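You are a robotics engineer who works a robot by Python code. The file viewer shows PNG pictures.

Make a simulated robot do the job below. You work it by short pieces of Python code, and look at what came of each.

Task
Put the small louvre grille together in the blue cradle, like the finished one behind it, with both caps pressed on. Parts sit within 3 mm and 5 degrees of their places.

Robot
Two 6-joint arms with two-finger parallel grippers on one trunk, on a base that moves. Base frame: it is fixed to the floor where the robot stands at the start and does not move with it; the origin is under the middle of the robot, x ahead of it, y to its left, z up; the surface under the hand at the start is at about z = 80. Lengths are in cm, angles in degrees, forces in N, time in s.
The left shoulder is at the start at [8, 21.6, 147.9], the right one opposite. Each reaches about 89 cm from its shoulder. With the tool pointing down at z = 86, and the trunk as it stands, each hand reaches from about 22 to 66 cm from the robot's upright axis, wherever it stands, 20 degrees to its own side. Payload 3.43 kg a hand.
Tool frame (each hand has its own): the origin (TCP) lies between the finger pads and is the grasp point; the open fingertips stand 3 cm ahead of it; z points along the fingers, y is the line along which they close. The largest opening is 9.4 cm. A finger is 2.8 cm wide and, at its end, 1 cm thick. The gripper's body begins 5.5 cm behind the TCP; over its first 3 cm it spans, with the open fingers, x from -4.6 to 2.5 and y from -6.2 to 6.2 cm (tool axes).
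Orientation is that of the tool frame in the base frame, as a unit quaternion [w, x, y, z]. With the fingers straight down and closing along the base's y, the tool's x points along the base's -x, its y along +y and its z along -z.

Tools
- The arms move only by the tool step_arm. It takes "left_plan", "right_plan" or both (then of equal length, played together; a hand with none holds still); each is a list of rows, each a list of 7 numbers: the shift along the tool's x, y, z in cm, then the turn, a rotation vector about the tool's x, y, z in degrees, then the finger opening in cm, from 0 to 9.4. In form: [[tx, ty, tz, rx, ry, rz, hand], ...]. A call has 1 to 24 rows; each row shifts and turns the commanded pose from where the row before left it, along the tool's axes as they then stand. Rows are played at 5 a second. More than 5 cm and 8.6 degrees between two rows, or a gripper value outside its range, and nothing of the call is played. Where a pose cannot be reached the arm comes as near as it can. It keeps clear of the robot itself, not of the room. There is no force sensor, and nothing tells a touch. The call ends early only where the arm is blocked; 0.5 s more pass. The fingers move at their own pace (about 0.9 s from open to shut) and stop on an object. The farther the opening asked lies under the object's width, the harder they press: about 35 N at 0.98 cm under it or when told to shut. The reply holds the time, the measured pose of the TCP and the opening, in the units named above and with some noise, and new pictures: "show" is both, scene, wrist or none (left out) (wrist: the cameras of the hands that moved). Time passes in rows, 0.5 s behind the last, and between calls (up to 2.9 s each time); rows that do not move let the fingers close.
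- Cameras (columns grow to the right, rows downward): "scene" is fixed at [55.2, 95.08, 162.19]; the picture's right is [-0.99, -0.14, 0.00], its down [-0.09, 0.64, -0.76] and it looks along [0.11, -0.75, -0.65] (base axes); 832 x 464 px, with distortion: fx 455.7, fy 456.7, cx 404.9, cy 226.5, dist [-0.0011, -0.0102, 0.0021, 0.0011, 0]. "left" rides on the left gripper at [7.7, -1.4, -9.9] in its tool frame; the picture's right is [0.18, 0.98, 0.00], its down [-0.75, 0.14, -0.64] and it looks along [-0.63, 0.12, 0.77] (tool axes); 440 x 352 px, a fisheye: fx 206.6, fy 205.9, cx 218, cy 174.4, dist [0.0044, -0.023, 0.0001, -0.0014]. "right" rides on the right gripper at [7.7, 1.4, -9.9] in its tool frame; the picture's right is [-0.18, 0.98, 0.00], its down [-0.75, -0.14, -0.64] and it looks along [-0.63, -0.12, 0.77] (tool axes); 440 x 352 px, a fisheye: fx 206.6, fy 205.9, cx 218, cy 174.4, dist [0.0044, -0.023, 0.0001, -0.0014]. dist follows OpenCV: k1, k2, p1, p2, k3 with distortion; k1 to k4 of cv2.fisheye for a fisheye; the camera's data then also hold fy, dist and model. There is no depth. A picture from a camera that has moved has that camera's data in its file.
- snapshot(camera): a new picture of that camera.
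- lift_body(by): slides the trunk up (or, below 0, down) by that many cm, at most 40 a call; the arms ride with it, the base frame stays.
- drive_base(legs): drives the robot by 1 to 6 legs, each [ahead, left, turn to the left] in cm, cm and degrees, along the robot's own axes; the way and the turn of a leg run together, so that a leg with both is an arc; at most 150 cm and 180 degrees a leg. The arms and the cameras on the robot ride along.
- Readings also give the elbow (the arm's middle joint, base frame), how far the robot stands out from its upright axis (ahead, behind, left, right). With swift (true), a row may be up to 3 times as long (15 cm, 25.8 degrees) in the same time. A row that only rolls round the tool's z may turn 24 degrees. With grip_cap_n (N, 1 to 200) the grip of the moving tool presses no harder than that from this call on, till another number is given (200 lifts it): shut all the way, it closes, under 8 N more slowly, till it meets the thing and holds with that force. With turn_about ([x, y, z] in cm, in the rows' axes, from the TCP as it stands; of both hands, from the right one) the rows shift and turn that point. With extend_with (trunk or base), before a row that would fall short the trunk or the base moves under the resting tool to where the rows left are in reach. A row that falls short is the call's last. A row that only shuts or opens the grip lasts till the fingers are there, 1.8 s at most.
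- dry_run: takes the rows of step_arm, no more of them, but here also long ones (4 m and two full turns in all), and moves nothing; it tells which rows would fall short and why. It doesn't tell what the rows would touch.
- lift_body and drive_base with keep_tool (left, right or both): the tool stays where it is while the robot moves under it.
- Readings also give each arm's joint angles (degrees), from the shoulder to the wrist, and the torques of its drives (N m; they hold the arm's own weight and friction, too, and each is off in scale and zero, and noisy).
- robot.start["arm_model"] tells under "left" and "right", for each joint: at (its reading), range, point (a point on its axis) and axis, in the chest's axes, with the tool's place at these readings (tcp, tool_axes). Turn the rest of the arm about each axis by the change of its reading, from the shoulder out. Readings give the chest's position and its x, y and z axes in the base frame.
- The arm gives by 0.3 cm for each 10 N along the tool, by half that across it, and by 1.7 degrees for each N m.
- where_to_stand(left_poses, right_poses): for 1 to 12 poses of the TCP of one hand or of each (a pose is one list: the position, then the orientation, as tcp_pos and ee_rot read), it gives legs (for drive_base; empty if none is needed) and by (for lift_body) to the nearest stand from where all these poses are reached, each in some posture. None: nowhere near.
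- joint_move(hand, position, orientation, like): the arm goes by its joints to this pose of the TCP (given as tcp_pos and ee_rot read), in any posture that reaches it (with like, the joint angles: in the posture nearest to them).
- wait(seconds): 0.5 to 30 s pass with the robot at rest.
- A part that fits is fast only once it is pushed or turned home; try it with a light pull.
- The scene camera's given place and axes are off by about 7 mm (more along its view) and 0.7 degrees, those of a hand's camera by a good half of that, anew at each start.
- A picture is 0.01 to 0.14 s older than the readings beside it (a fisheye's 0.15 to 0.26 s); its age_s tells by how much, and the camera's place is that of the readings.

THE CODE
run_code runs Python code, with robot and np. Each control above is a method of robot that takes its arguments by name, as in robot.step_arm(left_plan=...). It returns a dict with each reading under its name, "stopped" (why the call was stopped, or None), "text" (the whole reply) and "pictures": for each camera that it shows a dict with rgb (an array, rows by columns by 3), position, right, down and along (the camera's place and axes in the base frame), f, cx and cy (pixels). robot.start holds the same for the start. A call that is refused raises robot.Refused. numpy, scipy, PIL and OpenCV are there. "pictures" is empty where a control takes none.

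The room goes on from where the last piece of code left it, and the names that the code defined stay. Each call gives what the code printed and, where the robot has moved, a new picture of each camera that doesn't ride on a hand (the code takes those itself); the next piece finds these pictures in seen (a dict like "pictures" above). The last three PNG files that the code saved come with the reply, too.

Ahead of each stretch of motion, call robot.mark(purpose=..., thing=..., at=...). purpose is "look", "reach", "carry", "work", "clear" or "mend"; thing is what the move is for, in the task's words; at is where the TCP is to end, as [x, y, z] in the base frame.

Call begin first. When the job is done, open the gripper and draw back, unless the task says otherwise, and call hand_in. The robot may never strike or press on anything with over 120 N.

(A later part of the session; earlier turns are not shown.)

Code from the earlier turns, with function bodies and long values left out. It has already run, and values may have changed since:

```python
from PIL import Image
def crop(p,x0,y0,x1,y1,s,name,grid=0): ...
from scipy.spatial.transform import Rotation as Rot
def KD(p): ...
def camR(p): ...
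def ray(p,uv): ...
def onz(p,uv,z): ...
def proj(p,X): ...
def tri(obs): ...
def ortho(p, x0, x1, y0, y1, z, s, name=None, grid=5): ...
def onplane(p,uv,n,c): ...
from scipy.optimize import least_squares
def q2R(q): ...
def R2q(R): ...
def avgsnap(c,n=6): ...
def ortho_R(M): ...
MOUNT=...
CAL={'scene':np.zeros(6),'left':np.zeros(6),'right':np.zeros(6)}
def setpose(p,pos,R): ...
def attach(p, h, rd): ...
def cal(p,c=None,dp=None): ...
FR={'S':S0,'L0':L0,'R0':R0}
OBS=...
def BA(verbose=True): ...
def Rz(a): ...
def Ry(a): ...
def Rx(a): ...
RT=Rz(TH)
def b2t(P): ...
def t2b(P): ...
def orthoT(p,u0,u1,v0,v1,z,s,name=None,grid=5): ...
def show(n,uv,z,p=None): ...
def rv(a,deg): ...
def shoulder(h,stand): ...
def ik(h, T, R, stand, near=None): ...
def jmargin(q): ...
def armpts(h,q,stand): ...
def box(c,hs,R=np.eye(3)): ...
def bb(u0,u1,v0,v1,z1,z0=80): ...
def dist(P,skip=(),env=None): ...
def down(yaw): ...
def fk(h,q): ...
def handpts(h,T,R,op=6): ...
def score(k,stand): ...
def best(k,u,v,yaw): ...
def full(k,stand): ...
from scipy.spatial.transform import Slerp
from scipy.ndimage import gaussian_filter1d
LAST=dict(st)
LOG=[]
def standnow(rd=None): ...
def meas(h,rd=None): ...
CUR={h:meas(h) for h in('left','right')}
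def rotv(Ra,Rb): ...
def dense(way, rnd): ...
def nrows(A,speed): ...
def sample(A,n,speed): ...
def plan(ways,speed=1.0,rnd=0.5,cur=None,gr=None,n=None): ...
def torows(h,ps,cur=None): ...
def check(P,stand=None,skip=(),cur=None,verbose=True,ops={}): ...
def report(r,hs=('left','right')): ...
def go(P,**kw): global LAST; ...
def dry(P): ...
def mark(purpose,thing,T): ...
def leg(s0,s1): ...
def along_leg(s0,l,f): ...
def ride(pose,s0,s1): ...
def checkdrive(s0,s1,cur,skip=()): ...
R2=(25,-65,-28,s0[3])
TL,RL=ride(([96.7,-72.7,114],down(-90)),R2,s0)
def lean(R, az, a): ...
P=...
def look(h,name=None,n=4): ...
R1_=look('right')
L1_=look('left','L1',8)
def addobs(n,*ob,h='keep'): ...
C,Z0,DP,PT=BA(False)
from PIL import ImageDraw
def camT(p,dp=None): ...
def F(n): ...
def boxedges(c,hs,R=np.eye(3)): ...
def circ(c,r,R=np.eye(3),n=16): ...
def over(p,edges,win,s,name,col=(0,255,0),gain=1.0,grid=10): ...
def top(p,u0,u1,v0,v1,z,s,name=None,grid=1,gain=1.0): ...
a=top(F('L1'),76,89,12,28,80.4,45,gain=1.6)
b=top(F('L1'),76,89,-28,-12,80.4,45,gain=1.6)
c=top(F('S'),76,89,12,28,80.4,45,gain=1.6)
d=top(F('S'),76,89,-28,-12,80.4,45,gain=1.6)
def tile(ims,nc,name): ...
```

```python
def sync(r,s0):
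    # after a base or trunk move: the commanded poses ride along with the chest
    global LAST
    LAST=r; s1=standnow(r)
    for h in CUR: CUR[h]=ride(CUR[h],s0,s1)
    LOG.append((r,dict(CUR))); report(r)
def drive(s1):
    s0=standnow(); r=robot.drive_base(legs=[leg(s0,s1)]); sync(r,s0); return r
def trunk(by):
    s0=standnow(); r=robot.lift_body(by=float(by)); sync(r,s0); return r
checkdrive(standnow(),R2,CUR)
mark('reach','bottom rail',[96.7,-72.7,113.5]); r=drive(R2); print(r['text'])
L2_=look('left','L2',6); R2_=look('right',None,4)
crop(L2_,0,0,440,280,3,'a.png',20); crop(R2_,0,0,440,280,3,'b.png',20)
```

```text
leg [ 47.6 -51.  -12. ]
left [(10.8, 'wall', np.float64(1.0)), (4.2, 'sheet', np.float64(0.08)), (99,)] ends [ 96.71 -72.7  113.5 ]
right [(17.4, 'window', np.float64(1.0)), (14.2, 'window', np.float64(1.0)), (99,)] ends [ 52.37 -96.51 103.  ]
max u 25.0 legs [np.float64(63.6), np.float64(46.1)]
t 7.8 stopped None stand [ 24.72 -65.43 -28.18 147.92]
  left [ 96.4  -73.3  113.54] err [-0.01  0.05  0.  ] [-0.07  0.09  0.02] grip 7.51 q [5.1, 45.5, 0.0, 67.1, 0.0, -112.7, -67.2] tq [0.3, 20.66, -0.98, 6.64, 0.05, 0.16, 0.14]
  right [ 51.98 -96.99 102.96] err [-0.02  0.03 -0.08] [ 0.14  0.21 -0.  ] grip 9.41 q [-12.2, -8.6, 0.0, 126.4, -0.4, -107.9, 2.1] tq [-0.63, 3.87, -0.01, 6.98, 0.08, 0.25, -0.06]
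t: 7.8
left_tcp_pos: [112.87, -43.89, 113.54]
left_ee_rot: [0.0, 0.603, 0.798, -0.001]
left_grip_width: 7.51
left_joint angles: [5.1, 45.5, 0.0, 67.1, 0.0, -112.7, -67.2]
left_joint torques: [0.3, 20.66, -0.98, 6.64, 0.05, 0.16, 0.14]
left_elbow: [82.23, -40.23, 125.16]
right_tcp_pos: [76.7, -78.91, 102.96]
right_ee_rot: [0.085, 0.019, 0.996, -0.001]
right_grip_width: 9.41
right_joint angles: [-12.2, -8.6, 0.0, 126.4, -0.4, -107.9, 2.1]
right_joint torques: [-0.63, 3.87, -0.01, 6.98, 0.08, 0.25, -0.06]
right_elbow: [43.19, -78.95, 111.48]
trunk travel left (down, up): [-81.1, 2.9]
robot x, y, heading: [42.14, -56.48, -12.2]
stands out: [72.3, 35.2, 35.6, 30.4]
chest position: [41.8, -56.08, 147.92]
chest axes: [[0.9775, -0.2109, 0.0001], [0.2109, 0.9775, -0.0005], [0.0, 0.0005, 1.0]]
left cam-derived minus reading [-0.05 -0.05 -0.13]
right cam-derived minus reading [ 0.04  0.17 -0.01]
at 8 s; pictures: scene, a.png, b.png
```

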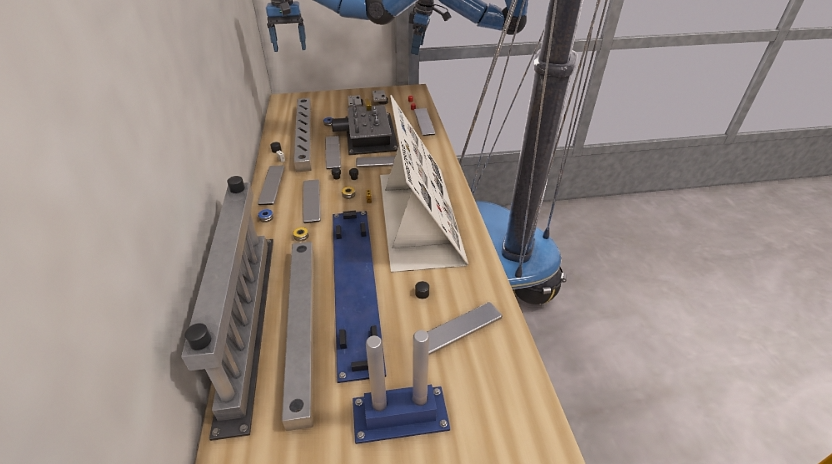

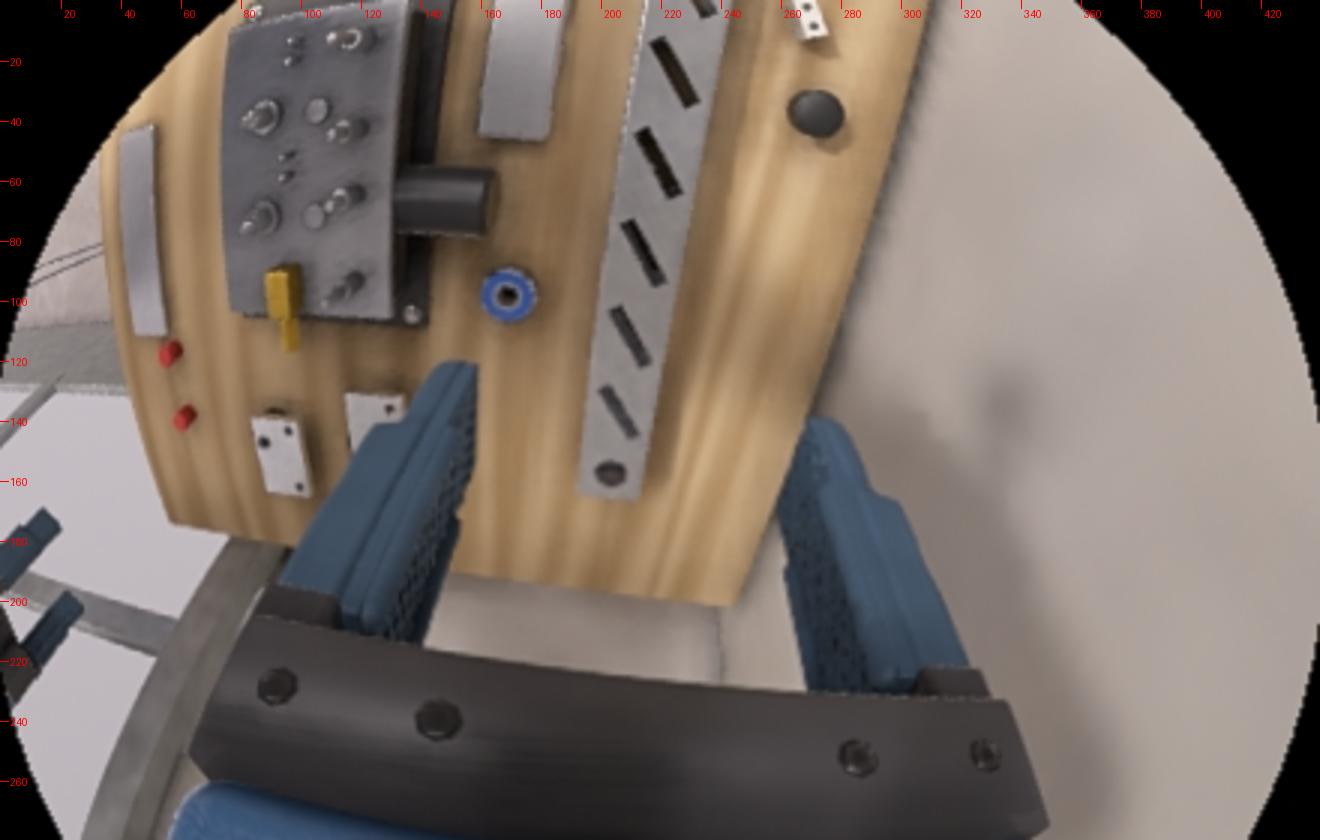

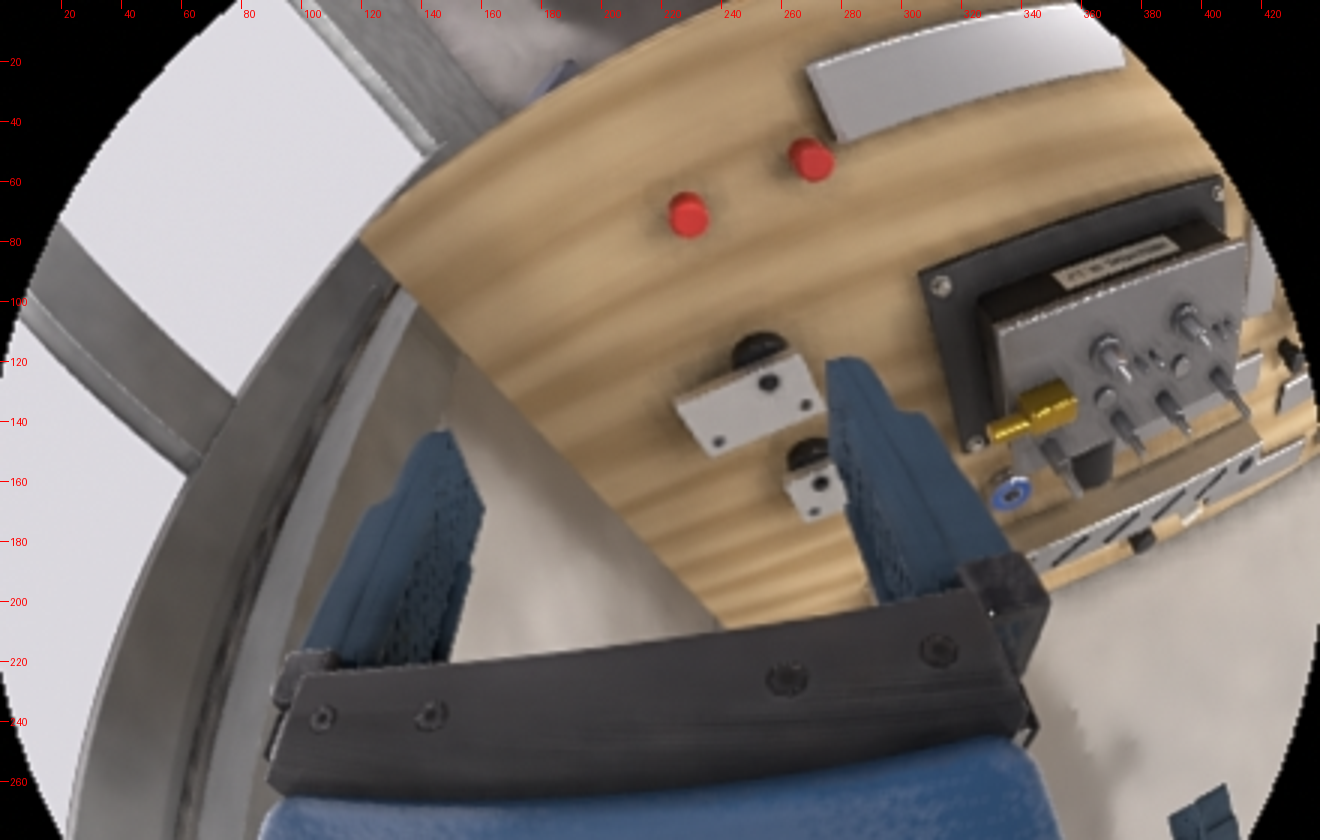

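```python
FR['R2']=R2_
mark('reach','bottom rail',[96.4,-73.3,100.5]); r=trunk(-13)
L3_=look('left','L3',6); R3_=look('right','R3',4)
a=top(F('L2'),91,102,-99,-58,83.55,36); b=top(F('L3'),91,102,-99,-58,83.55,36); c=top(F('S'),91,102,-99,-48,83.55,36)
tile([a,b,c],1,'a.png')
crop(L3_,0,0,440,240,4,'b.png',10); crop(L2_,30,0,330,210,5,'c.png',10)
```

```text
t 9.9 stopped None stand [ 24.81 -65.37 -28.18 135.05]
  left [ 96.46 -73.48 100.56] err [-0.03 -0.18 -0.11] [-0.07  0.09  0.02] grip 7.51 q [5.1, 45.5, 0.0, 66.8, 0.0, -112.4, -67.2] tq [-0.1, 20.8, -1.15, 6.26, 0.01, 0.21, 0.08]
  right [ 52.05 -96.99  89.99] err [-0.04 -0.03 -0.18] [ 0.11  0.1  -0.  ] grip 9.41 q [-12.3, -8.8, 0.0, 126.2, -0.4, -107.5, 2.1] tq [0.04, 3.5, -0.03, 6.93, 0.15, 0.28, -0.1]
left cam-derived minus reading [0.03 0.07 0.06]
right cam-derived minus reading [-0.06  0.14  0.04]
at 10 s; pictures: scene, a.png, b.png, c.png
```

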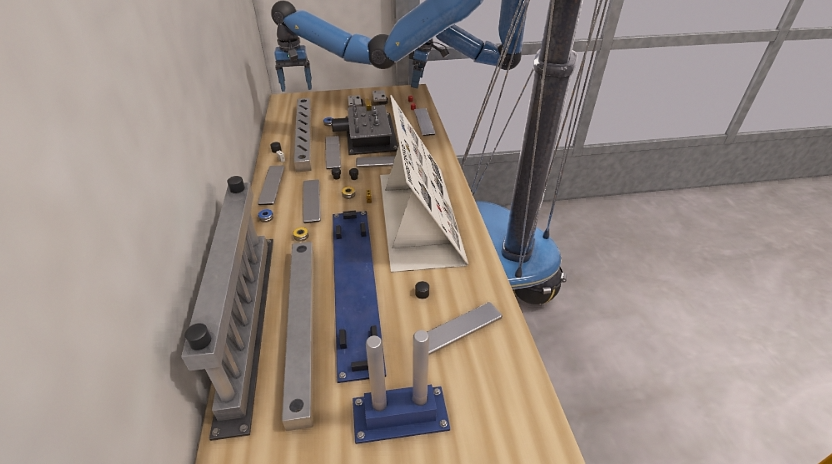

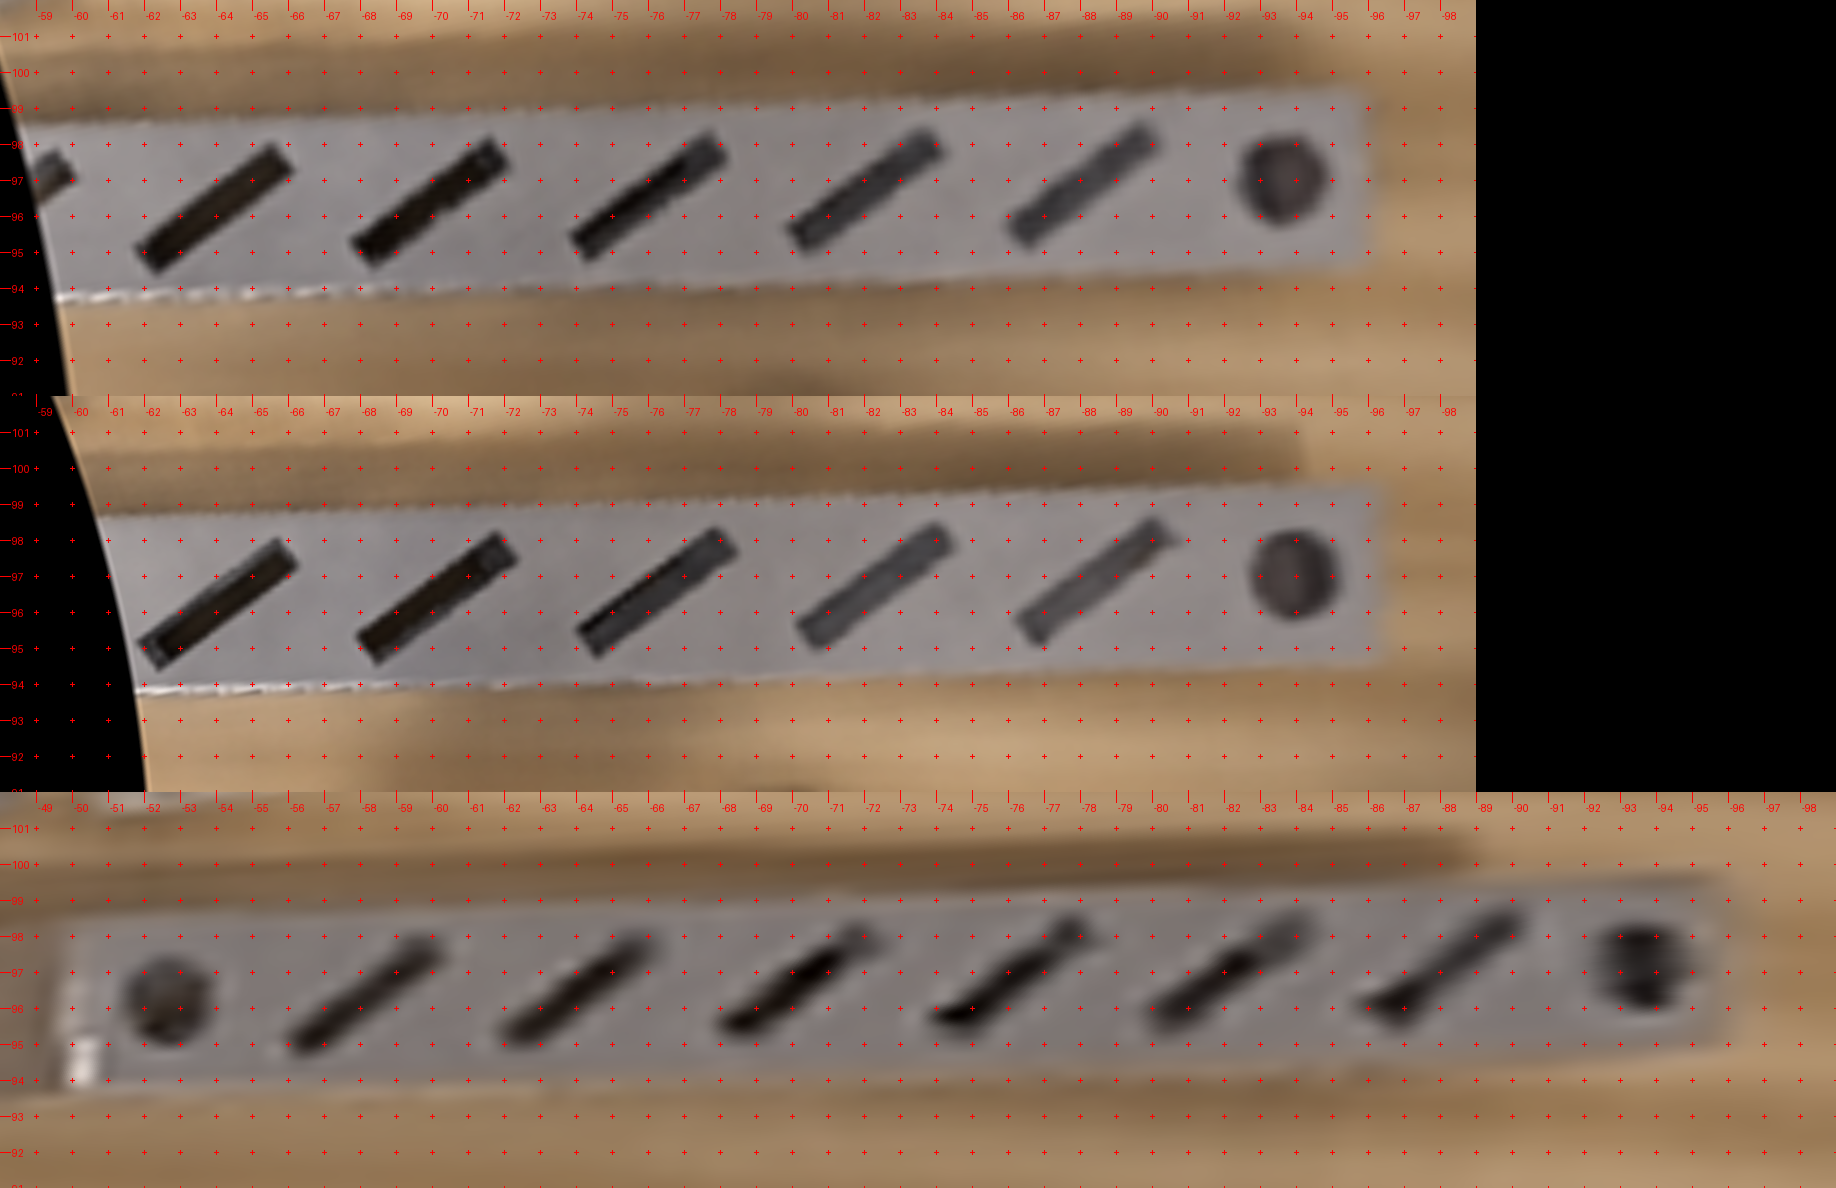

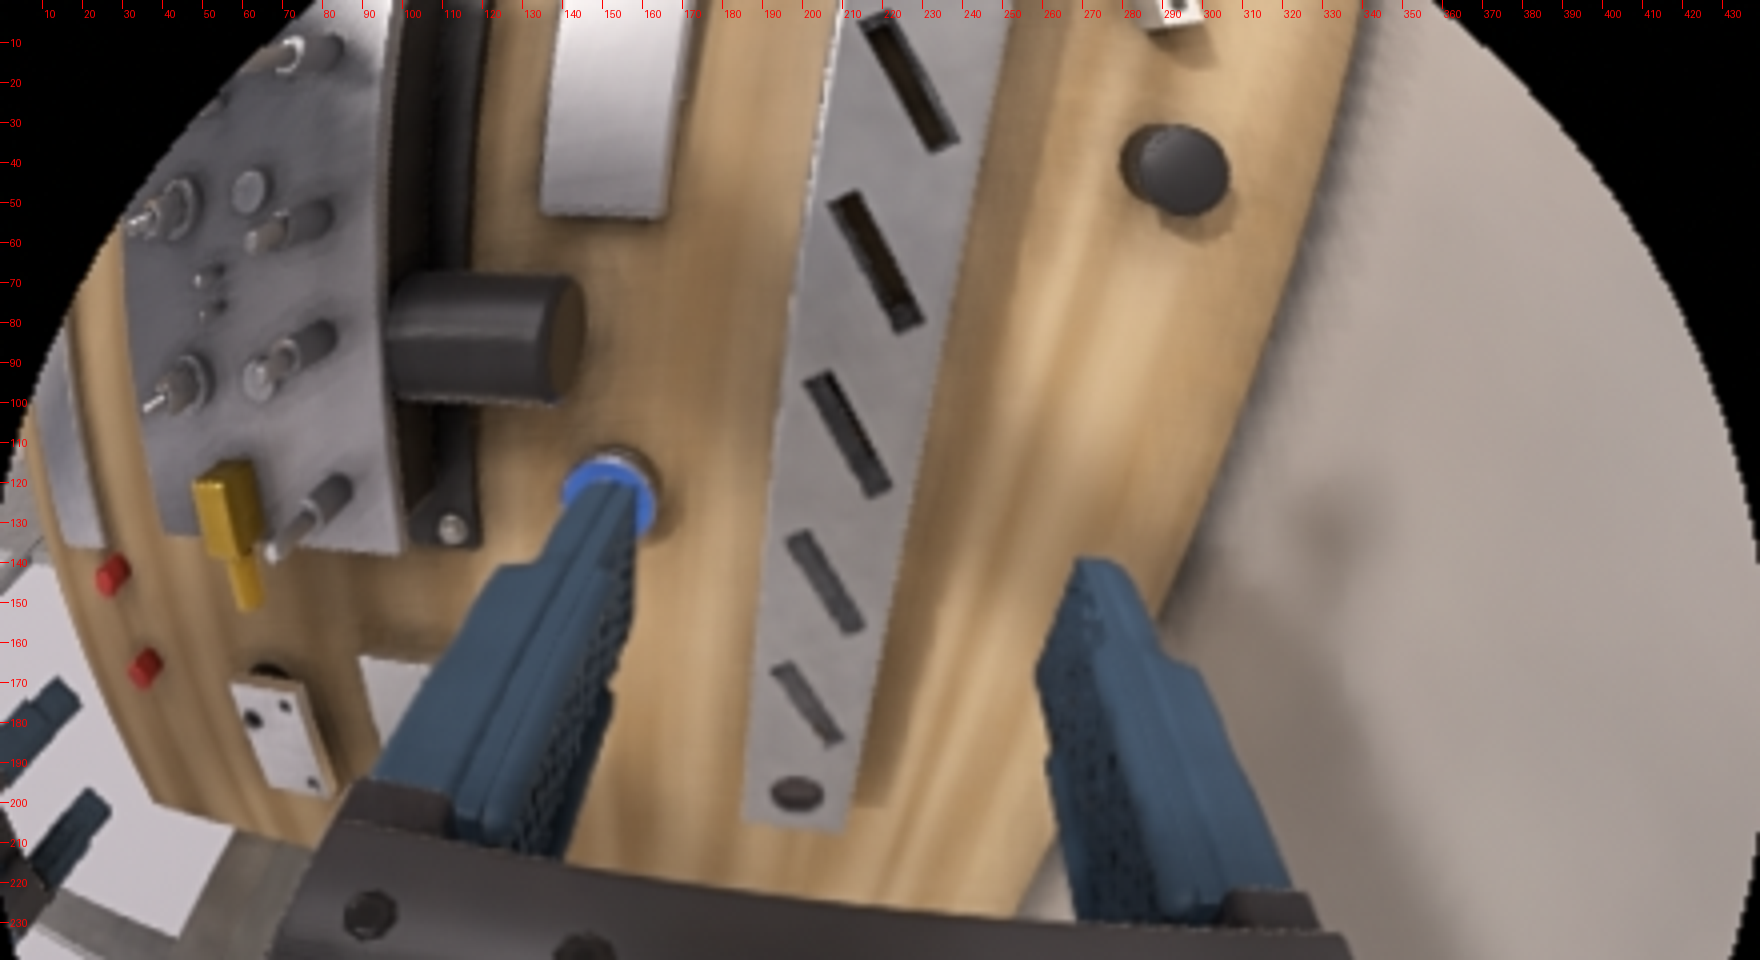

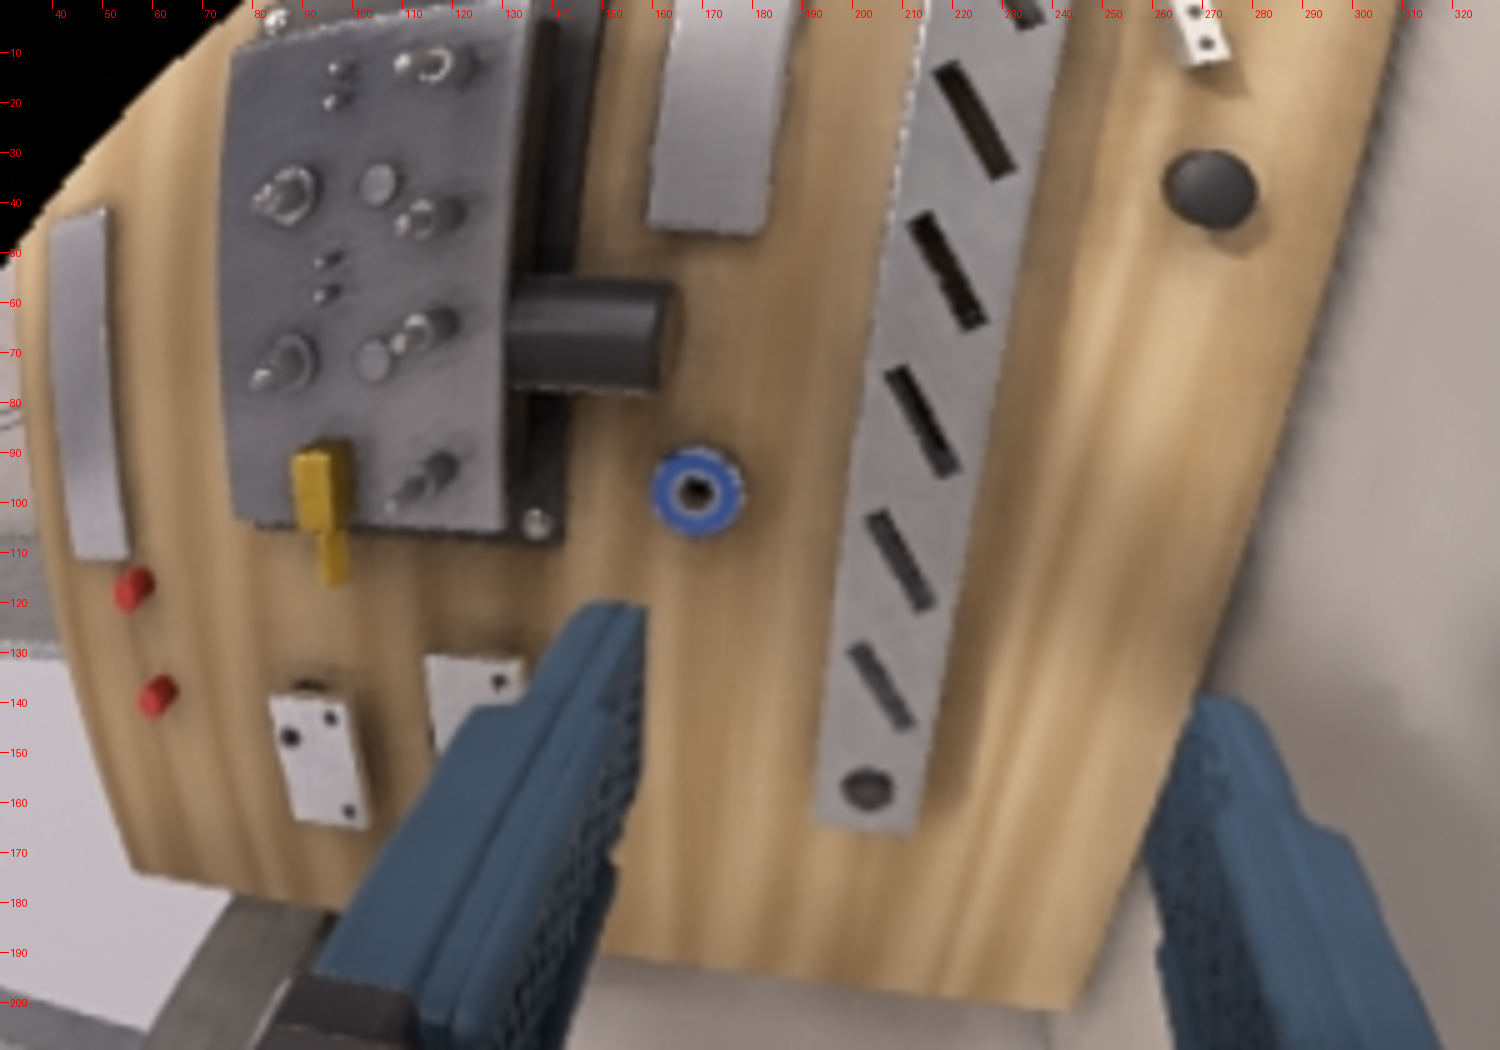

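```python
from scipy.ndimage import map_coordinates
def patch(p,c,R,ha,hb,s=20):
    # grey patch in the plane through c spanned by R[:,0],R[:,1]
    a=np.arange(-ha,ha+1e-6,1/s); b=np.arange(-hb,hb+1e-6,1/s); A,B=np.meshgrid(a,b,indexing='ij')
    uv=proj(p,np.array(c)+A.reshape(-1,1)*R[:,0]+B.reshape(-1,1)*R[:,1])
    g=p['rgb'].astype(float).mean(2)
    return map_coordinates(g,[uv[:,1],uv[:,0]],order=3,mode='nearest').reshape(A.shape),a,b
def edges1d(y,x):
    # half-level edges of a dark gap in the middle of a profile
    n=len(y); m=np.argmin(gaussian_filter1d(y,3)[n//4:3*n//4])+n//4; gy=np.gradient(gaussian_filter1d(y,1.0))
    i=np.argmin(gy[:m]); j=m+np.argmax(gy[m:]); o=[]
    for k,sg in((i,-1),(j,1)):
        lo,hi=max(0,k-4),min(n,k+5); w=np.maximum(sg*gy[lo:hi]-0.4*sg*gy[k],0); o.append((w*x[lo:hi]).sum()/w.sum())
    return o
def slotfit(p,c,yaw):
    c=np.array(c,float)
    for it in range(3):
        R=Rz(yaw); G,a,b=patch(p,c,R,3.0,1.1)
        e1=edges1d(G[(a>-1.9)&(a<-0.3)].mean(0),b); e2=edges1d(G[(a>0.3)&(a<1.9)].mean(0),b)
        y=G[:,np.abs(b)<0.25].mean(1); gy=np.gradient(gaussian_filter1d(y,1.5)); o=[]
        for sg in(-1,1):
            m=(sg*a>1.9); w=np.maximum(sg*gy-0.5*(sg*gy[m]).max(),0)*m; o.append((w*a).sum()/w.sum())
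        c=c+R[:,0]*np.mean(o)+R[:,1]*np.mean(e1+e2); yaw+=np.degrees((np.mean(e2)-np.mean(e1))/2.2)
    return c,yaw,o[1]-o[0],(e1[1]-e1[0]+e2[1]-e2[0])/2
def circfit(p,c,r,sign=1,R=np.eye(3),rng=0.5,arc=(0,360)):
    c=np.array(c,float); g=p['rgb'].astype(float).mean(2)
    for it in range(3):
        pts=[]
        for a in np.radians(np.arange(arc[0],arc[1],10)):
            d=R@np.array([np.cos(a),np.sin(a),0]); t=np.linspace(r-rng,r+rng,41); uv=proj(p,c+t[:,None]*d)
            y=map_coordinates(g,[uv[:,1],uv[:,0]],order=3,mode='nearest'); gy=np.gradient(y); gy=np.abs(gy) if sign==0 else sign*gy
            w=np.maximum(gy-0.6*gy.max(),0)
            if w.sum()>0: pts.append(np.array([np.cos(a),np.sin(a)])*(w*t).sum()/w.sum())
        pts=np.array(pts); s=least_squares(lambda x:np.linalg.norm(pts-x[:2],axis=1)-x[2],[0,0,r],loss='soft_l1',f_scale=0.03)
        c=c+R[:,:2]@s.x[:2]; r=s.x[2]
    return c,r
for n in('L2','L3'):
    p=F(n)
    for k in range(1,6):
        v=-73.05+15-6*k; c,yaw,l,w=slotfit(p,[96.57-(v+73.05)*0.027,v,83.55],-54); print(n,k,c,round(yaw,1),round(l,2),round(w,2))
        addobs('slot%d'%k,(n,tuple(proj(p,c))))
    c,r_=circfit(p,[97.1,-93.7,83.55],1.25); print(c,r_); addobs('br_hr',(n,tuple(proj(p,c))))
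addobs('br_hr',('S',(303.3,100.4)))
addobs('cap2',('S',(275.3,144.3)),('L2',(272,37.5)),('L3',(295,41.8)))
addobs('wb2',('L2',(137,104.2)),('L3',(112.5,131.5)),('R2',(325.3,147.3)),h=0.7)
addobs('b2',('L2',(168.8,98)),('R2',(336.3,164)),('S',(328.5,119.3)))
addobs('tfr',('R2',(119,79.5)),('L2',(56.3,174)),('L3',(38,200.3)))
addobs('tbr',('L2',(244,201.5)),('S',(270.7,93.3)),h=0)
addobs('F3',('R2',(268.3,22.5)),('L2',(44.5,111)))
addobs('F4',('R2',(279,46)),('L2',(54.7,110.7)),('R0',(80,191)),h=0.6)
addobs('F2',('R2',(374.3,21)),('L2',(50.5,41)))
addobs('wb',('R2',(405.7,63.7)))
C,Z0,DP,PT=BA(False); CAL.update(C)
for k in PT:
    e=[(f,(proj(cal(FR[f],dp=DP.get(f)),PT[k])-uv).round(1).tolist()) for f,uv in OBS[k][1]]
    if any(f in('L2','L3','R2') for f,_ in e) or k[:2]=='cb': print(k,b2t(PT[k]),e)
print({k:v.round(2).tolist() for k,v in DP.items()})
```

```text
L2 1 [ 96.19 -63.93  83.55] -53.3 4.83 1.03
L2 2 [ 96.35 -69.96  83.55] -53.4 4.83 1.0
L2 3 [ 96.53 -76.01  83.55] -54.1 4.86 0.96
L2 4 [ 96.71 -82.04  83.55] -53.2 4.82 1.0
L2 5 [ 96.86 -88.08  83.55] -52.9 4.77 1.01
[ 97.01 -93.63  83.55] 1.2102572597974819
L3 1 [ 96.21 -64.04  83.55] -53.5 4.89 1.04
L3 2 [ 96.39 -70.13  83.55] -53.2 4.89 1.04
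L3 3 [ 96.58 -76.23  83.55] -53.6 4.92 1.04
L3 4 [ 96.73 -82.33  83.55] -53.1 4.94 1.06
L3 5 [ 96.88 -88.39  83.55] -53.5 4.88 1.04
[ 97.04 -93.94  83.55] 1.238659316034087
cal {'scene': array([ 0.39, -1.  , -1.43,  0.04, -0.38,  0.34]), 'left': array([ 0.02,  0.32,  0.52, -0.17, -0.06, -0.07]), 'right': array([ 0.33,  0.36, -0.2 , -0.6 , -0.17,  0.45])} z0 80.00490850360943 
sd [0.17 0.19 0.25 0.09 0.13 0.07 0.07 0.07 0.09 0.14 0.14 0.11 0.08 0.06 0.1  0.11 0.18 0.1  0.1 ]
cb_bl [85.62 24.88 80.72] [('S', [0.3, 0.3]), ('L0', [-0.7, 0.3]), ('L1', [0.2, -0.2])]
F2 [ 54.91 -66.71  80.53] [('S', [0.1, 0.0]), ('R0', [-0.4, 0.2]), ('R2', [0.3, 0.0]), ('L2', [0.2, -0.1])]
F3 [ 50.51 -86.48  80.65] [('S', [-0.8, -0.1]), ('R0', [-0.3, 0.1]), ('R2', [-0.0, -0.4]), ('L2', [0.5, -0.2])]
tfr [  46.52 -111.19   79.92] [('S', [-0.2, -0.6]), ('R0', [-0.6, -0.3]), ('R1', [0.2, 0.0]), ('R2', [0.2, 0.0]), ('L2', [-0.2, 0.1]), ('L3', [-0.1, 0.1])]
wb [ 65.51 -58.89  80.71] [('S', [0.4, 0.2]), ('R0', [0.1, 0.2]), ('R2', [-0.1, 0.1])]
cb_fl [78.19 24.67 80.71] [('L1', [-0.0, 0.1]), ('L0', [0.1, -0.0])]
cb_fr [ 78.61 -25.13  80.7 ] [('L1', [0.1, 0.1]), ('S', [0.1, 0.1])]
cb_br [ 85.88 -25.2   80.68] [('L1', [0.4, 0.0]), ('S', [0.3, -0.2])]
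slot1 [ 96.27 -63.94  81.99] [('L2', [-0.0, -0.0]), ('L3', [0.0, 0.0])]
slot2 [ 96.35 -69.86  84.99] [('L2', [-0.0, -0.0]), ('L3', [0.0, 0.0])]
slot3 [ 96.54 -75.83  84.48] [('L2', [0.0, 0.0]), ('L3', [-0.0, -0.0])]
slot4 [ 96.69 -81.76  84.4 ] [('L2', [-0.1, -0.0]), ('L3', [0.0, 0.0])]
slot5 [ 96.85 -87.77  84.23] [('L2', [-0.0, -0.0]), ('L3', [0.0, 0.0])]
br_hr [ 97.02 -93.63  83.74] [('L2', [-0.0, 0.2]), ('L3', [0.1, -0.2]), ('S', [0.1, -0.2])]
cap2 [105.55 -64.5   81.98] [('S', [0.1, -0.0]), ('L2', [0.3, 0.0]), ('L3', [-0.1, -0.0])]
wb2 [ 80.32 -83.53  80.78] [('L2', [-0.1, -0.1]), ('L3', [0.1, -0.2]), ('R2', [-0.3, 0.0])]
b2 [ 87.67 -81.2   81.18] [('L2', [-0.0, 0.1]), ('R2', [0.1, 0.1]), ('S', [0.1, 0.3])]
tbr [ 111.75 -110.46   80.01] [('L2', [-0.2, -0.0]), ('S', [-0.3, 0.1])]
F4 [ 54.7  -86.53  80.7 ] [('R2', [-0.1, -0.0]), ('L2', [-0.1, 0.4]), ('R0', [1.0, -0.5])]
{'L0': [0.0, -0.02, 0.01, -0.02, -0.01, -0.04], 'R0': [0.01, -0.0, 0.0, 0.01, -0.01, -0.03], 'L1': [-0.01, 0.02, 0.01, 0.01, 0.0, 0.06], 'R1': [-0.02, 0.0, 0.01, -0.01, 0.0, 0.02], 'L2': [0.02, -0.02, 0.01, -0.02, -0.03, -0.02], 'R2': [-0.01, 0.0, -0.0, 0.01, 0.0, -0.01], 'L3': [-0.0, 0.03, -0.03, 0.01, 0.01, 0.01], 'R3': [-0.0, -0.0, -0.0, 0.0, -0.0, -0.0]}
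at 10 s; pictures: none, as the robot has not moved
```

```python
for k in range(1,6): OBS['slot%d'%k]=(3.75,OBS['slot%d'%k][1])
def dense(way,rnd):
    Ts=[];Qs=[];Gs=[]
    for (T0,R0_,g0),(T1,R1,g1) in zip(way[:-1],way[1:]):
        T0=np.array(T0,float);T1=np.array(T1,float)
        c=max(np.linalg.norm(T1-T0)/4.7,np.linalg.norm(rotv(R0_,R1))/8.2,0.05); n=max(2,int(round(c*40)))
        t=np.arange(n)/n
        Ts.append(T0+(T1-T0)*t[:,None]); Qs.append(Slerp([0,1],Rot.from_matrix([R0_,R1]))(t).as_quat()); Gs.append(g1+0*t)
    Ts.append([way[-1][0]]);Qs.append([Rot.from_matrix(way[-1][1]).as_quat()]);Gs.append([way[-1][2]])
    Ts=np.vstack(Ts);Qs=np.vstack(Qs);Gs=np.concatenate(Gs)
    for i in range(1,len(Qs)):
        if Qs[i]@Qs[i-1]<0: Qs[i]*=-1
    A=np.c_[Ts,Qs]
    if rnd>0 and len(way)>2:
        k=min(int(rnd*40*3),len(A)-1)
        B=np.vstack([2*A[0]-A[k:0:-1],A,2*A[-1]-A[-2:-k-2:-1]])
        A=gaussian_filter1d(B,max(k/3,0.5),axis=0,mode='nearest',truncate=3)[k:k+len(A)]
    return np.c_[A,Gs]
def sample(A,n,speed):
    c=(len(A)-1)/40/speed; ra=min(n/2,max(n-c,1e-3)); ra=min(ra,max(2.0,n/3))
    t=np.arange(1,n+1,dtype=float)
    s=np.where(t<ra,t*t/(2*ra),np.where(t>n-ra,(n-ra)-(n-t)**2/(2*ra),t-ra/2))/(n-ra)
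    x=np.clip(s,0,1)*(len(A)-1)
    B=np.stack([np.interp(x,np.arange(len(A)),A[:,j]) for j in range(7)],1)
    return [(b[:3],Rot.from_quat(b[3:7]).as_matrix(),float(A[int(xx),7])) for b,xx in zip(B,x)]
def addgrip(P,g):  # rows that only work the fingers; g={hand:opening}
    for h in P:
        T,R,g0=P[h][-1]; P[h].append((T,R,g.get(h,g0)))
    return P
def grip(g,**kw): return go({h:[(CUR[h][0],CUR[h][1],g[h])] for h in g},**kw)
def resync(hs=('left','right'),k=2):
    # re-anchor the tracked command on the mean of the last readings
    for h in hs:
        e=[(meas(h,r)[0]-c[h][0],Rot.from_matrix(meas(h,r)[1]@c[h][1].T).as_rotvec()) for r,c in LOG[-k:]]
        dT=np.mean([x[0] for x in e],0); dR=Rot.from_rotvec(np.mean([x[1] for x in e],0)).as_matrix()
        CUR[h]=(CUR[h][0]+dT,dR@CUR[h][1])
        for r,c in LOG[-k:]: c[h]=(c[h][0]+dT,dR@c[h][1])
resync()
G=np.array([96.46,-73.0,84.1]); RG=down(-88.4)
P=plan({'left':[(G+[0,0,7],RG,7.5),(G,RG,7.5)]},speed=0.7)
check(P,skip=('botrail',)); dry(P)
mark('reach','bottom rail',G); r=go(addgrip(P,{'left':0}))
L4_=look('left','L4',6); crop(L4_,0,0,440,240,4,'a.png',10)
```

```text
left joint (3.2, 'j6', 0) arm (11.0, 'wall', 0) hand (1.2, 'table', 7) held (99,) dq 6 q [  5.  44.   0.  40.  -0. -84. -66.]
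right joint (7.0, 'j6', 0) arm (16.9, 'window', 0) hand (5.0, 'red', 0) held (99,) dq 1 q [ -12.   -8.    0.  126.   -0. -108.    2.]
rows 8 between arms 30.0
every row is in reach
t 13.2 stopped None stand [ 24.81 -65.37 -28.18 135.04]
  left [ 96.28 -73.03  83.95] err [-0.18 -0.03 -0.15] [ 0.23 -0.11 -0.1 ] grip 5.41 q [5.4, 44.0, 0.0, 39.7, -0.2, -83.8, -65.7] tq [-0.01, 21.03, -1.11, 6.06, 0.0, 0.3, 0.12]
left cam-derived minus reading [ 0.19 -0.12 -0.01]
at 13 s; pictures: scene, a.png
```

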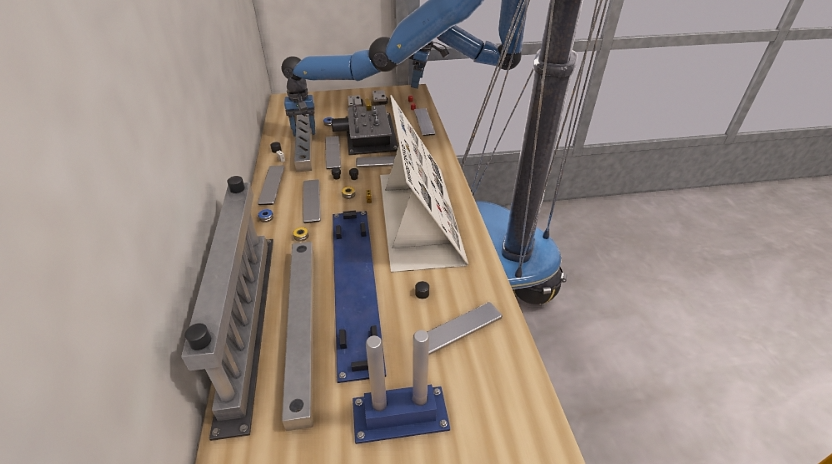

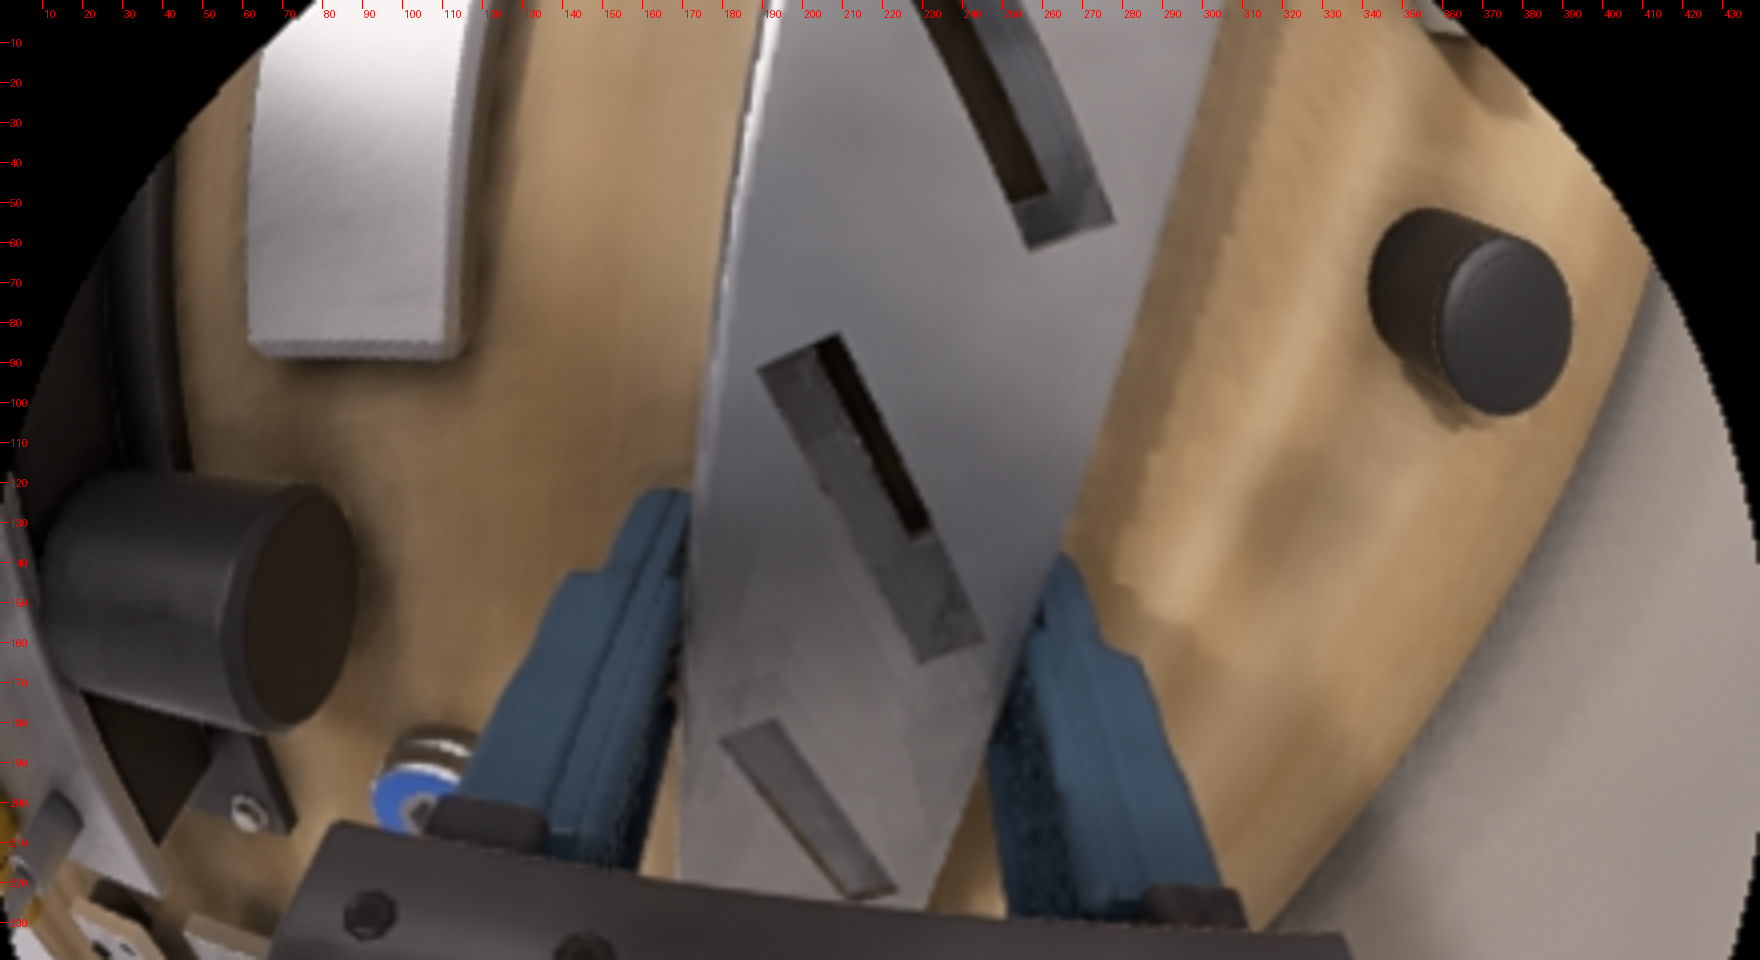

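```python
r=robot.wait(seconds=0.5); LAST=r; LOG.append((r,dict(CUR))); report(r,['left'])
L4_=look('left','L4',6); crop(L4_,0,0,440,240,4,'a.png',10)
```

```text
t 13.7 stopped None stand [ 24.81 -65.37 -28.18 135.04]
  left [ 96.28 -73.03  83.95] err [-0.18 -0.03 -0.15] [ 0.23 -0.11 -0.1 ] grip 5.41 q [5.4, 44.0, 0.0, 39.7, -0.2, -83.8, -65.7] tq [0.22, 21.34, -0.58, 6.02, 0.1, 0.26, 0.06]
left cam-derived minus reading [ 0.19 -0.13 -0.01]
at 14 s; pictures: scene, a.png
```

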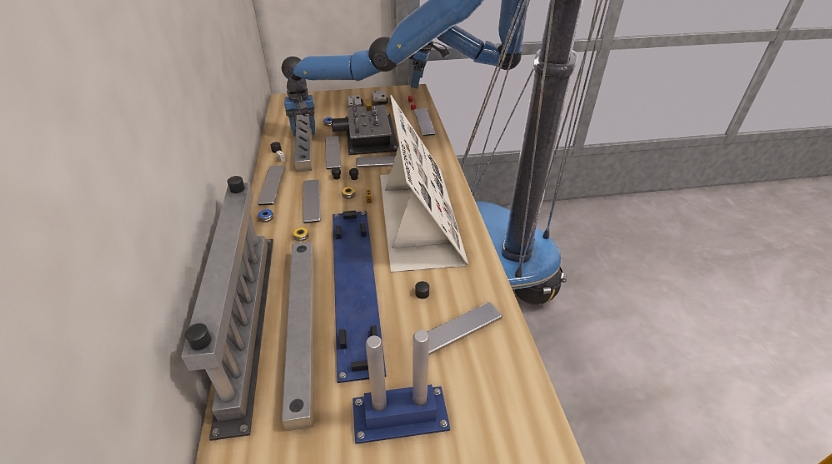

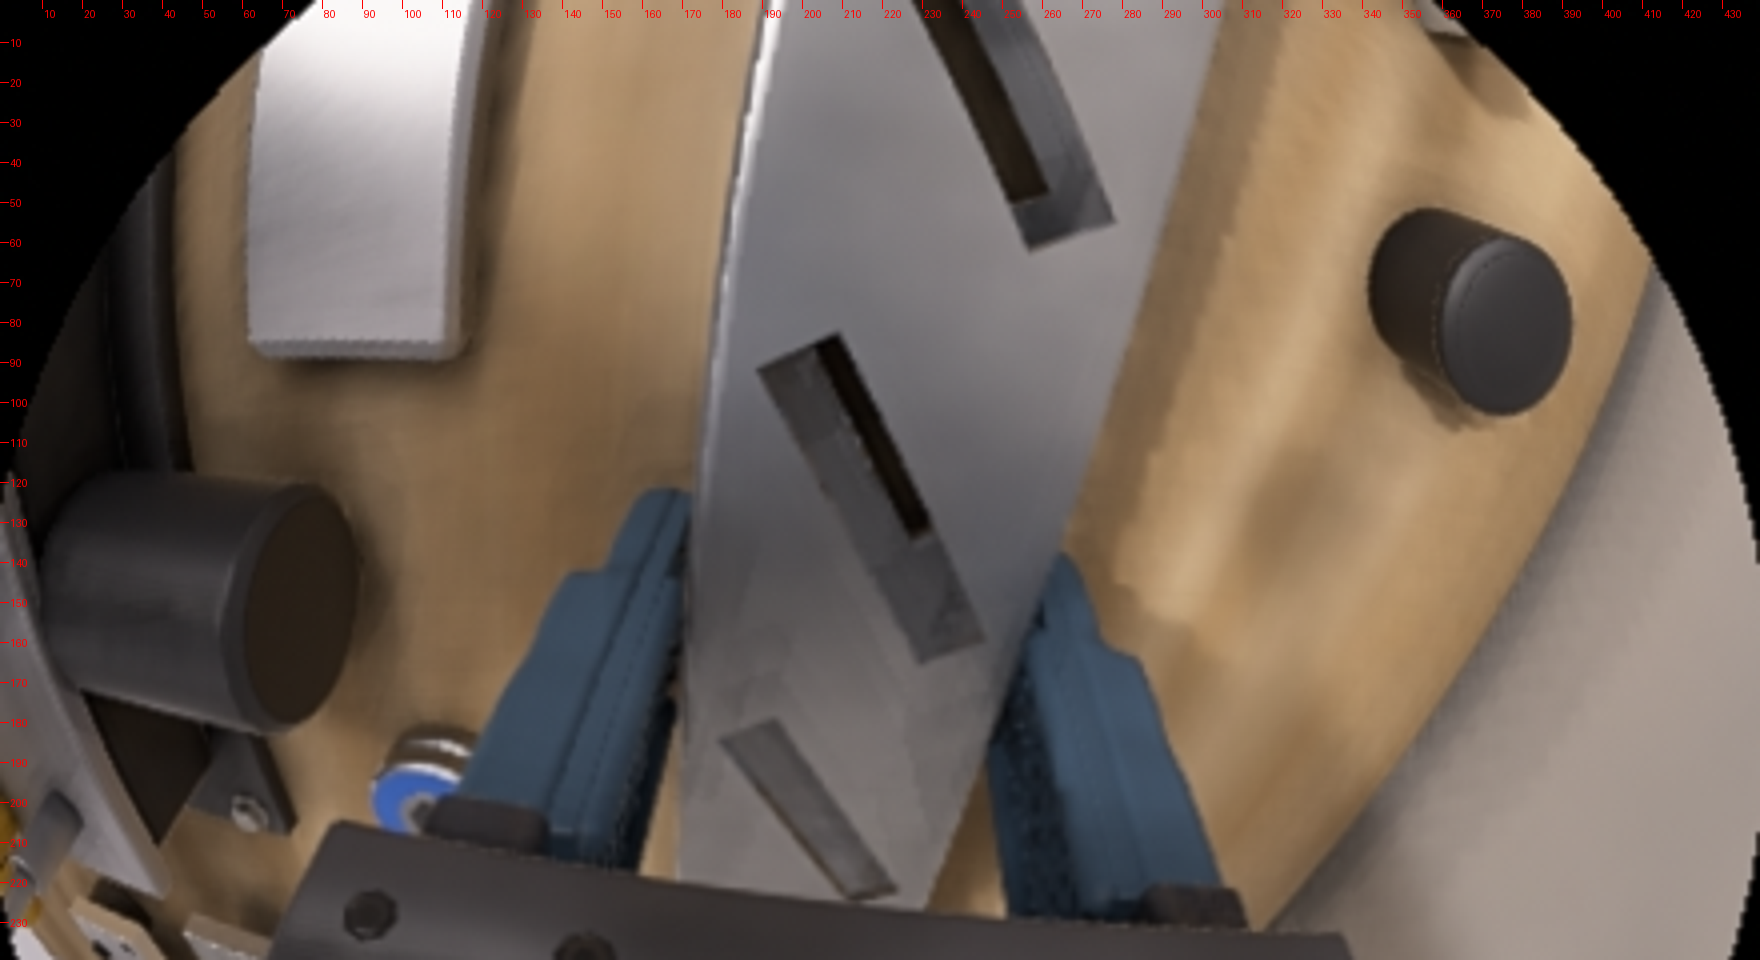

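```python
def camTool(p):
    h=p['cam']; t,M=MOUNT[h]; c=CAL[h]
    return setpose(p,t+c[:3],Rot.from_rotvec(np.radians(c[3:])).as_matrix()@M)
p=camTool(L4_)
for z in (0.0,0.15,0.4):
    print(z,onz(p,[[187.5,10],[179,60],[172.5,110],[169,170],[169,215],[302,10],[286.5,60],[271,112],[249,172],[234,218]],z)[:,:2].round(2).tolist())
    print('  slots',onz(p,[[188.5,91.7],[208.7,82.5],[245.7,159],[229,165],[256.5,62],[278,54.3],[178.7,184],[193,179],[223.5,221.7]],z)[:,:2].round(2).tolist())
E=boxedges([0,0,0.15+1.9],[23,2.4,1.9])
for s_ in(-1,1): E+=[e+((255,0,0),) for e in boxedges([0,s_*(2.705+0.5),0],[1.4,0.5,3])]
over(p,E,(120,60,320,240),8,'a.png',gain=1.5)
crop(seen['scene'],270,50,340,180,9,'b.png',10)
```

```text
0.0 [[8.51, -2.49], [6.13, -2.51], [3.61, -2.55], [-0.23, -2.52], [-4.57, -2.43], [9.8, 2.25], [7.15, 2.18], [4.41, 2.23], [0.48, 2.17], [-3.97, 2.34]]
  slots [[4.66, -1.88], [5.26, -1.03], [1.36, 1.72], [0.77, 0.89], [6.67, 0.87], [7.29, 1.72], [-1.26, -1.87], [-0.68, -1.03], [-4.55, 1.67]]
0.15 [[8.52, -2.51], [6.11, -2.53], [3.54, -2.57], [-0.36, -2.55], [-4.77, -2.46], [9.83, 2.31], [7.14, 2.24], [4.36, 2.28], [0.36, 2.22], [-4.16, 2.4]]
  slots [[4.62, -1.89], [5.22, -1.02], [1.26, 1.77], [0.66, 0.92], [6.65, 0.9], [7.29, 1.77], [-1.41, -1.88], [-0.81, -1.03], [-4.75, 1.71]]
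0.4 [[8.54, -2.55], [6.07, -2.57], [3.44, -2.61], [-0.57, -2.58], [-5.09, -2.49], [9.89, 2.4], [7.13, 2.32], [4.27, 2.37], [0.17, 2.31], [-4.47, 2.49]]
  slots [[4.53, -1.91], [5.16, -1.02], [1.09, 1.84], [0.47, 0.97], [6.62, 0.95], [7.28, 1.84], [-1.65, -1.91], [-1.04, -1.02], [-5.08, 1.79]]
at 14 s; pictures: a.png, b.png
```

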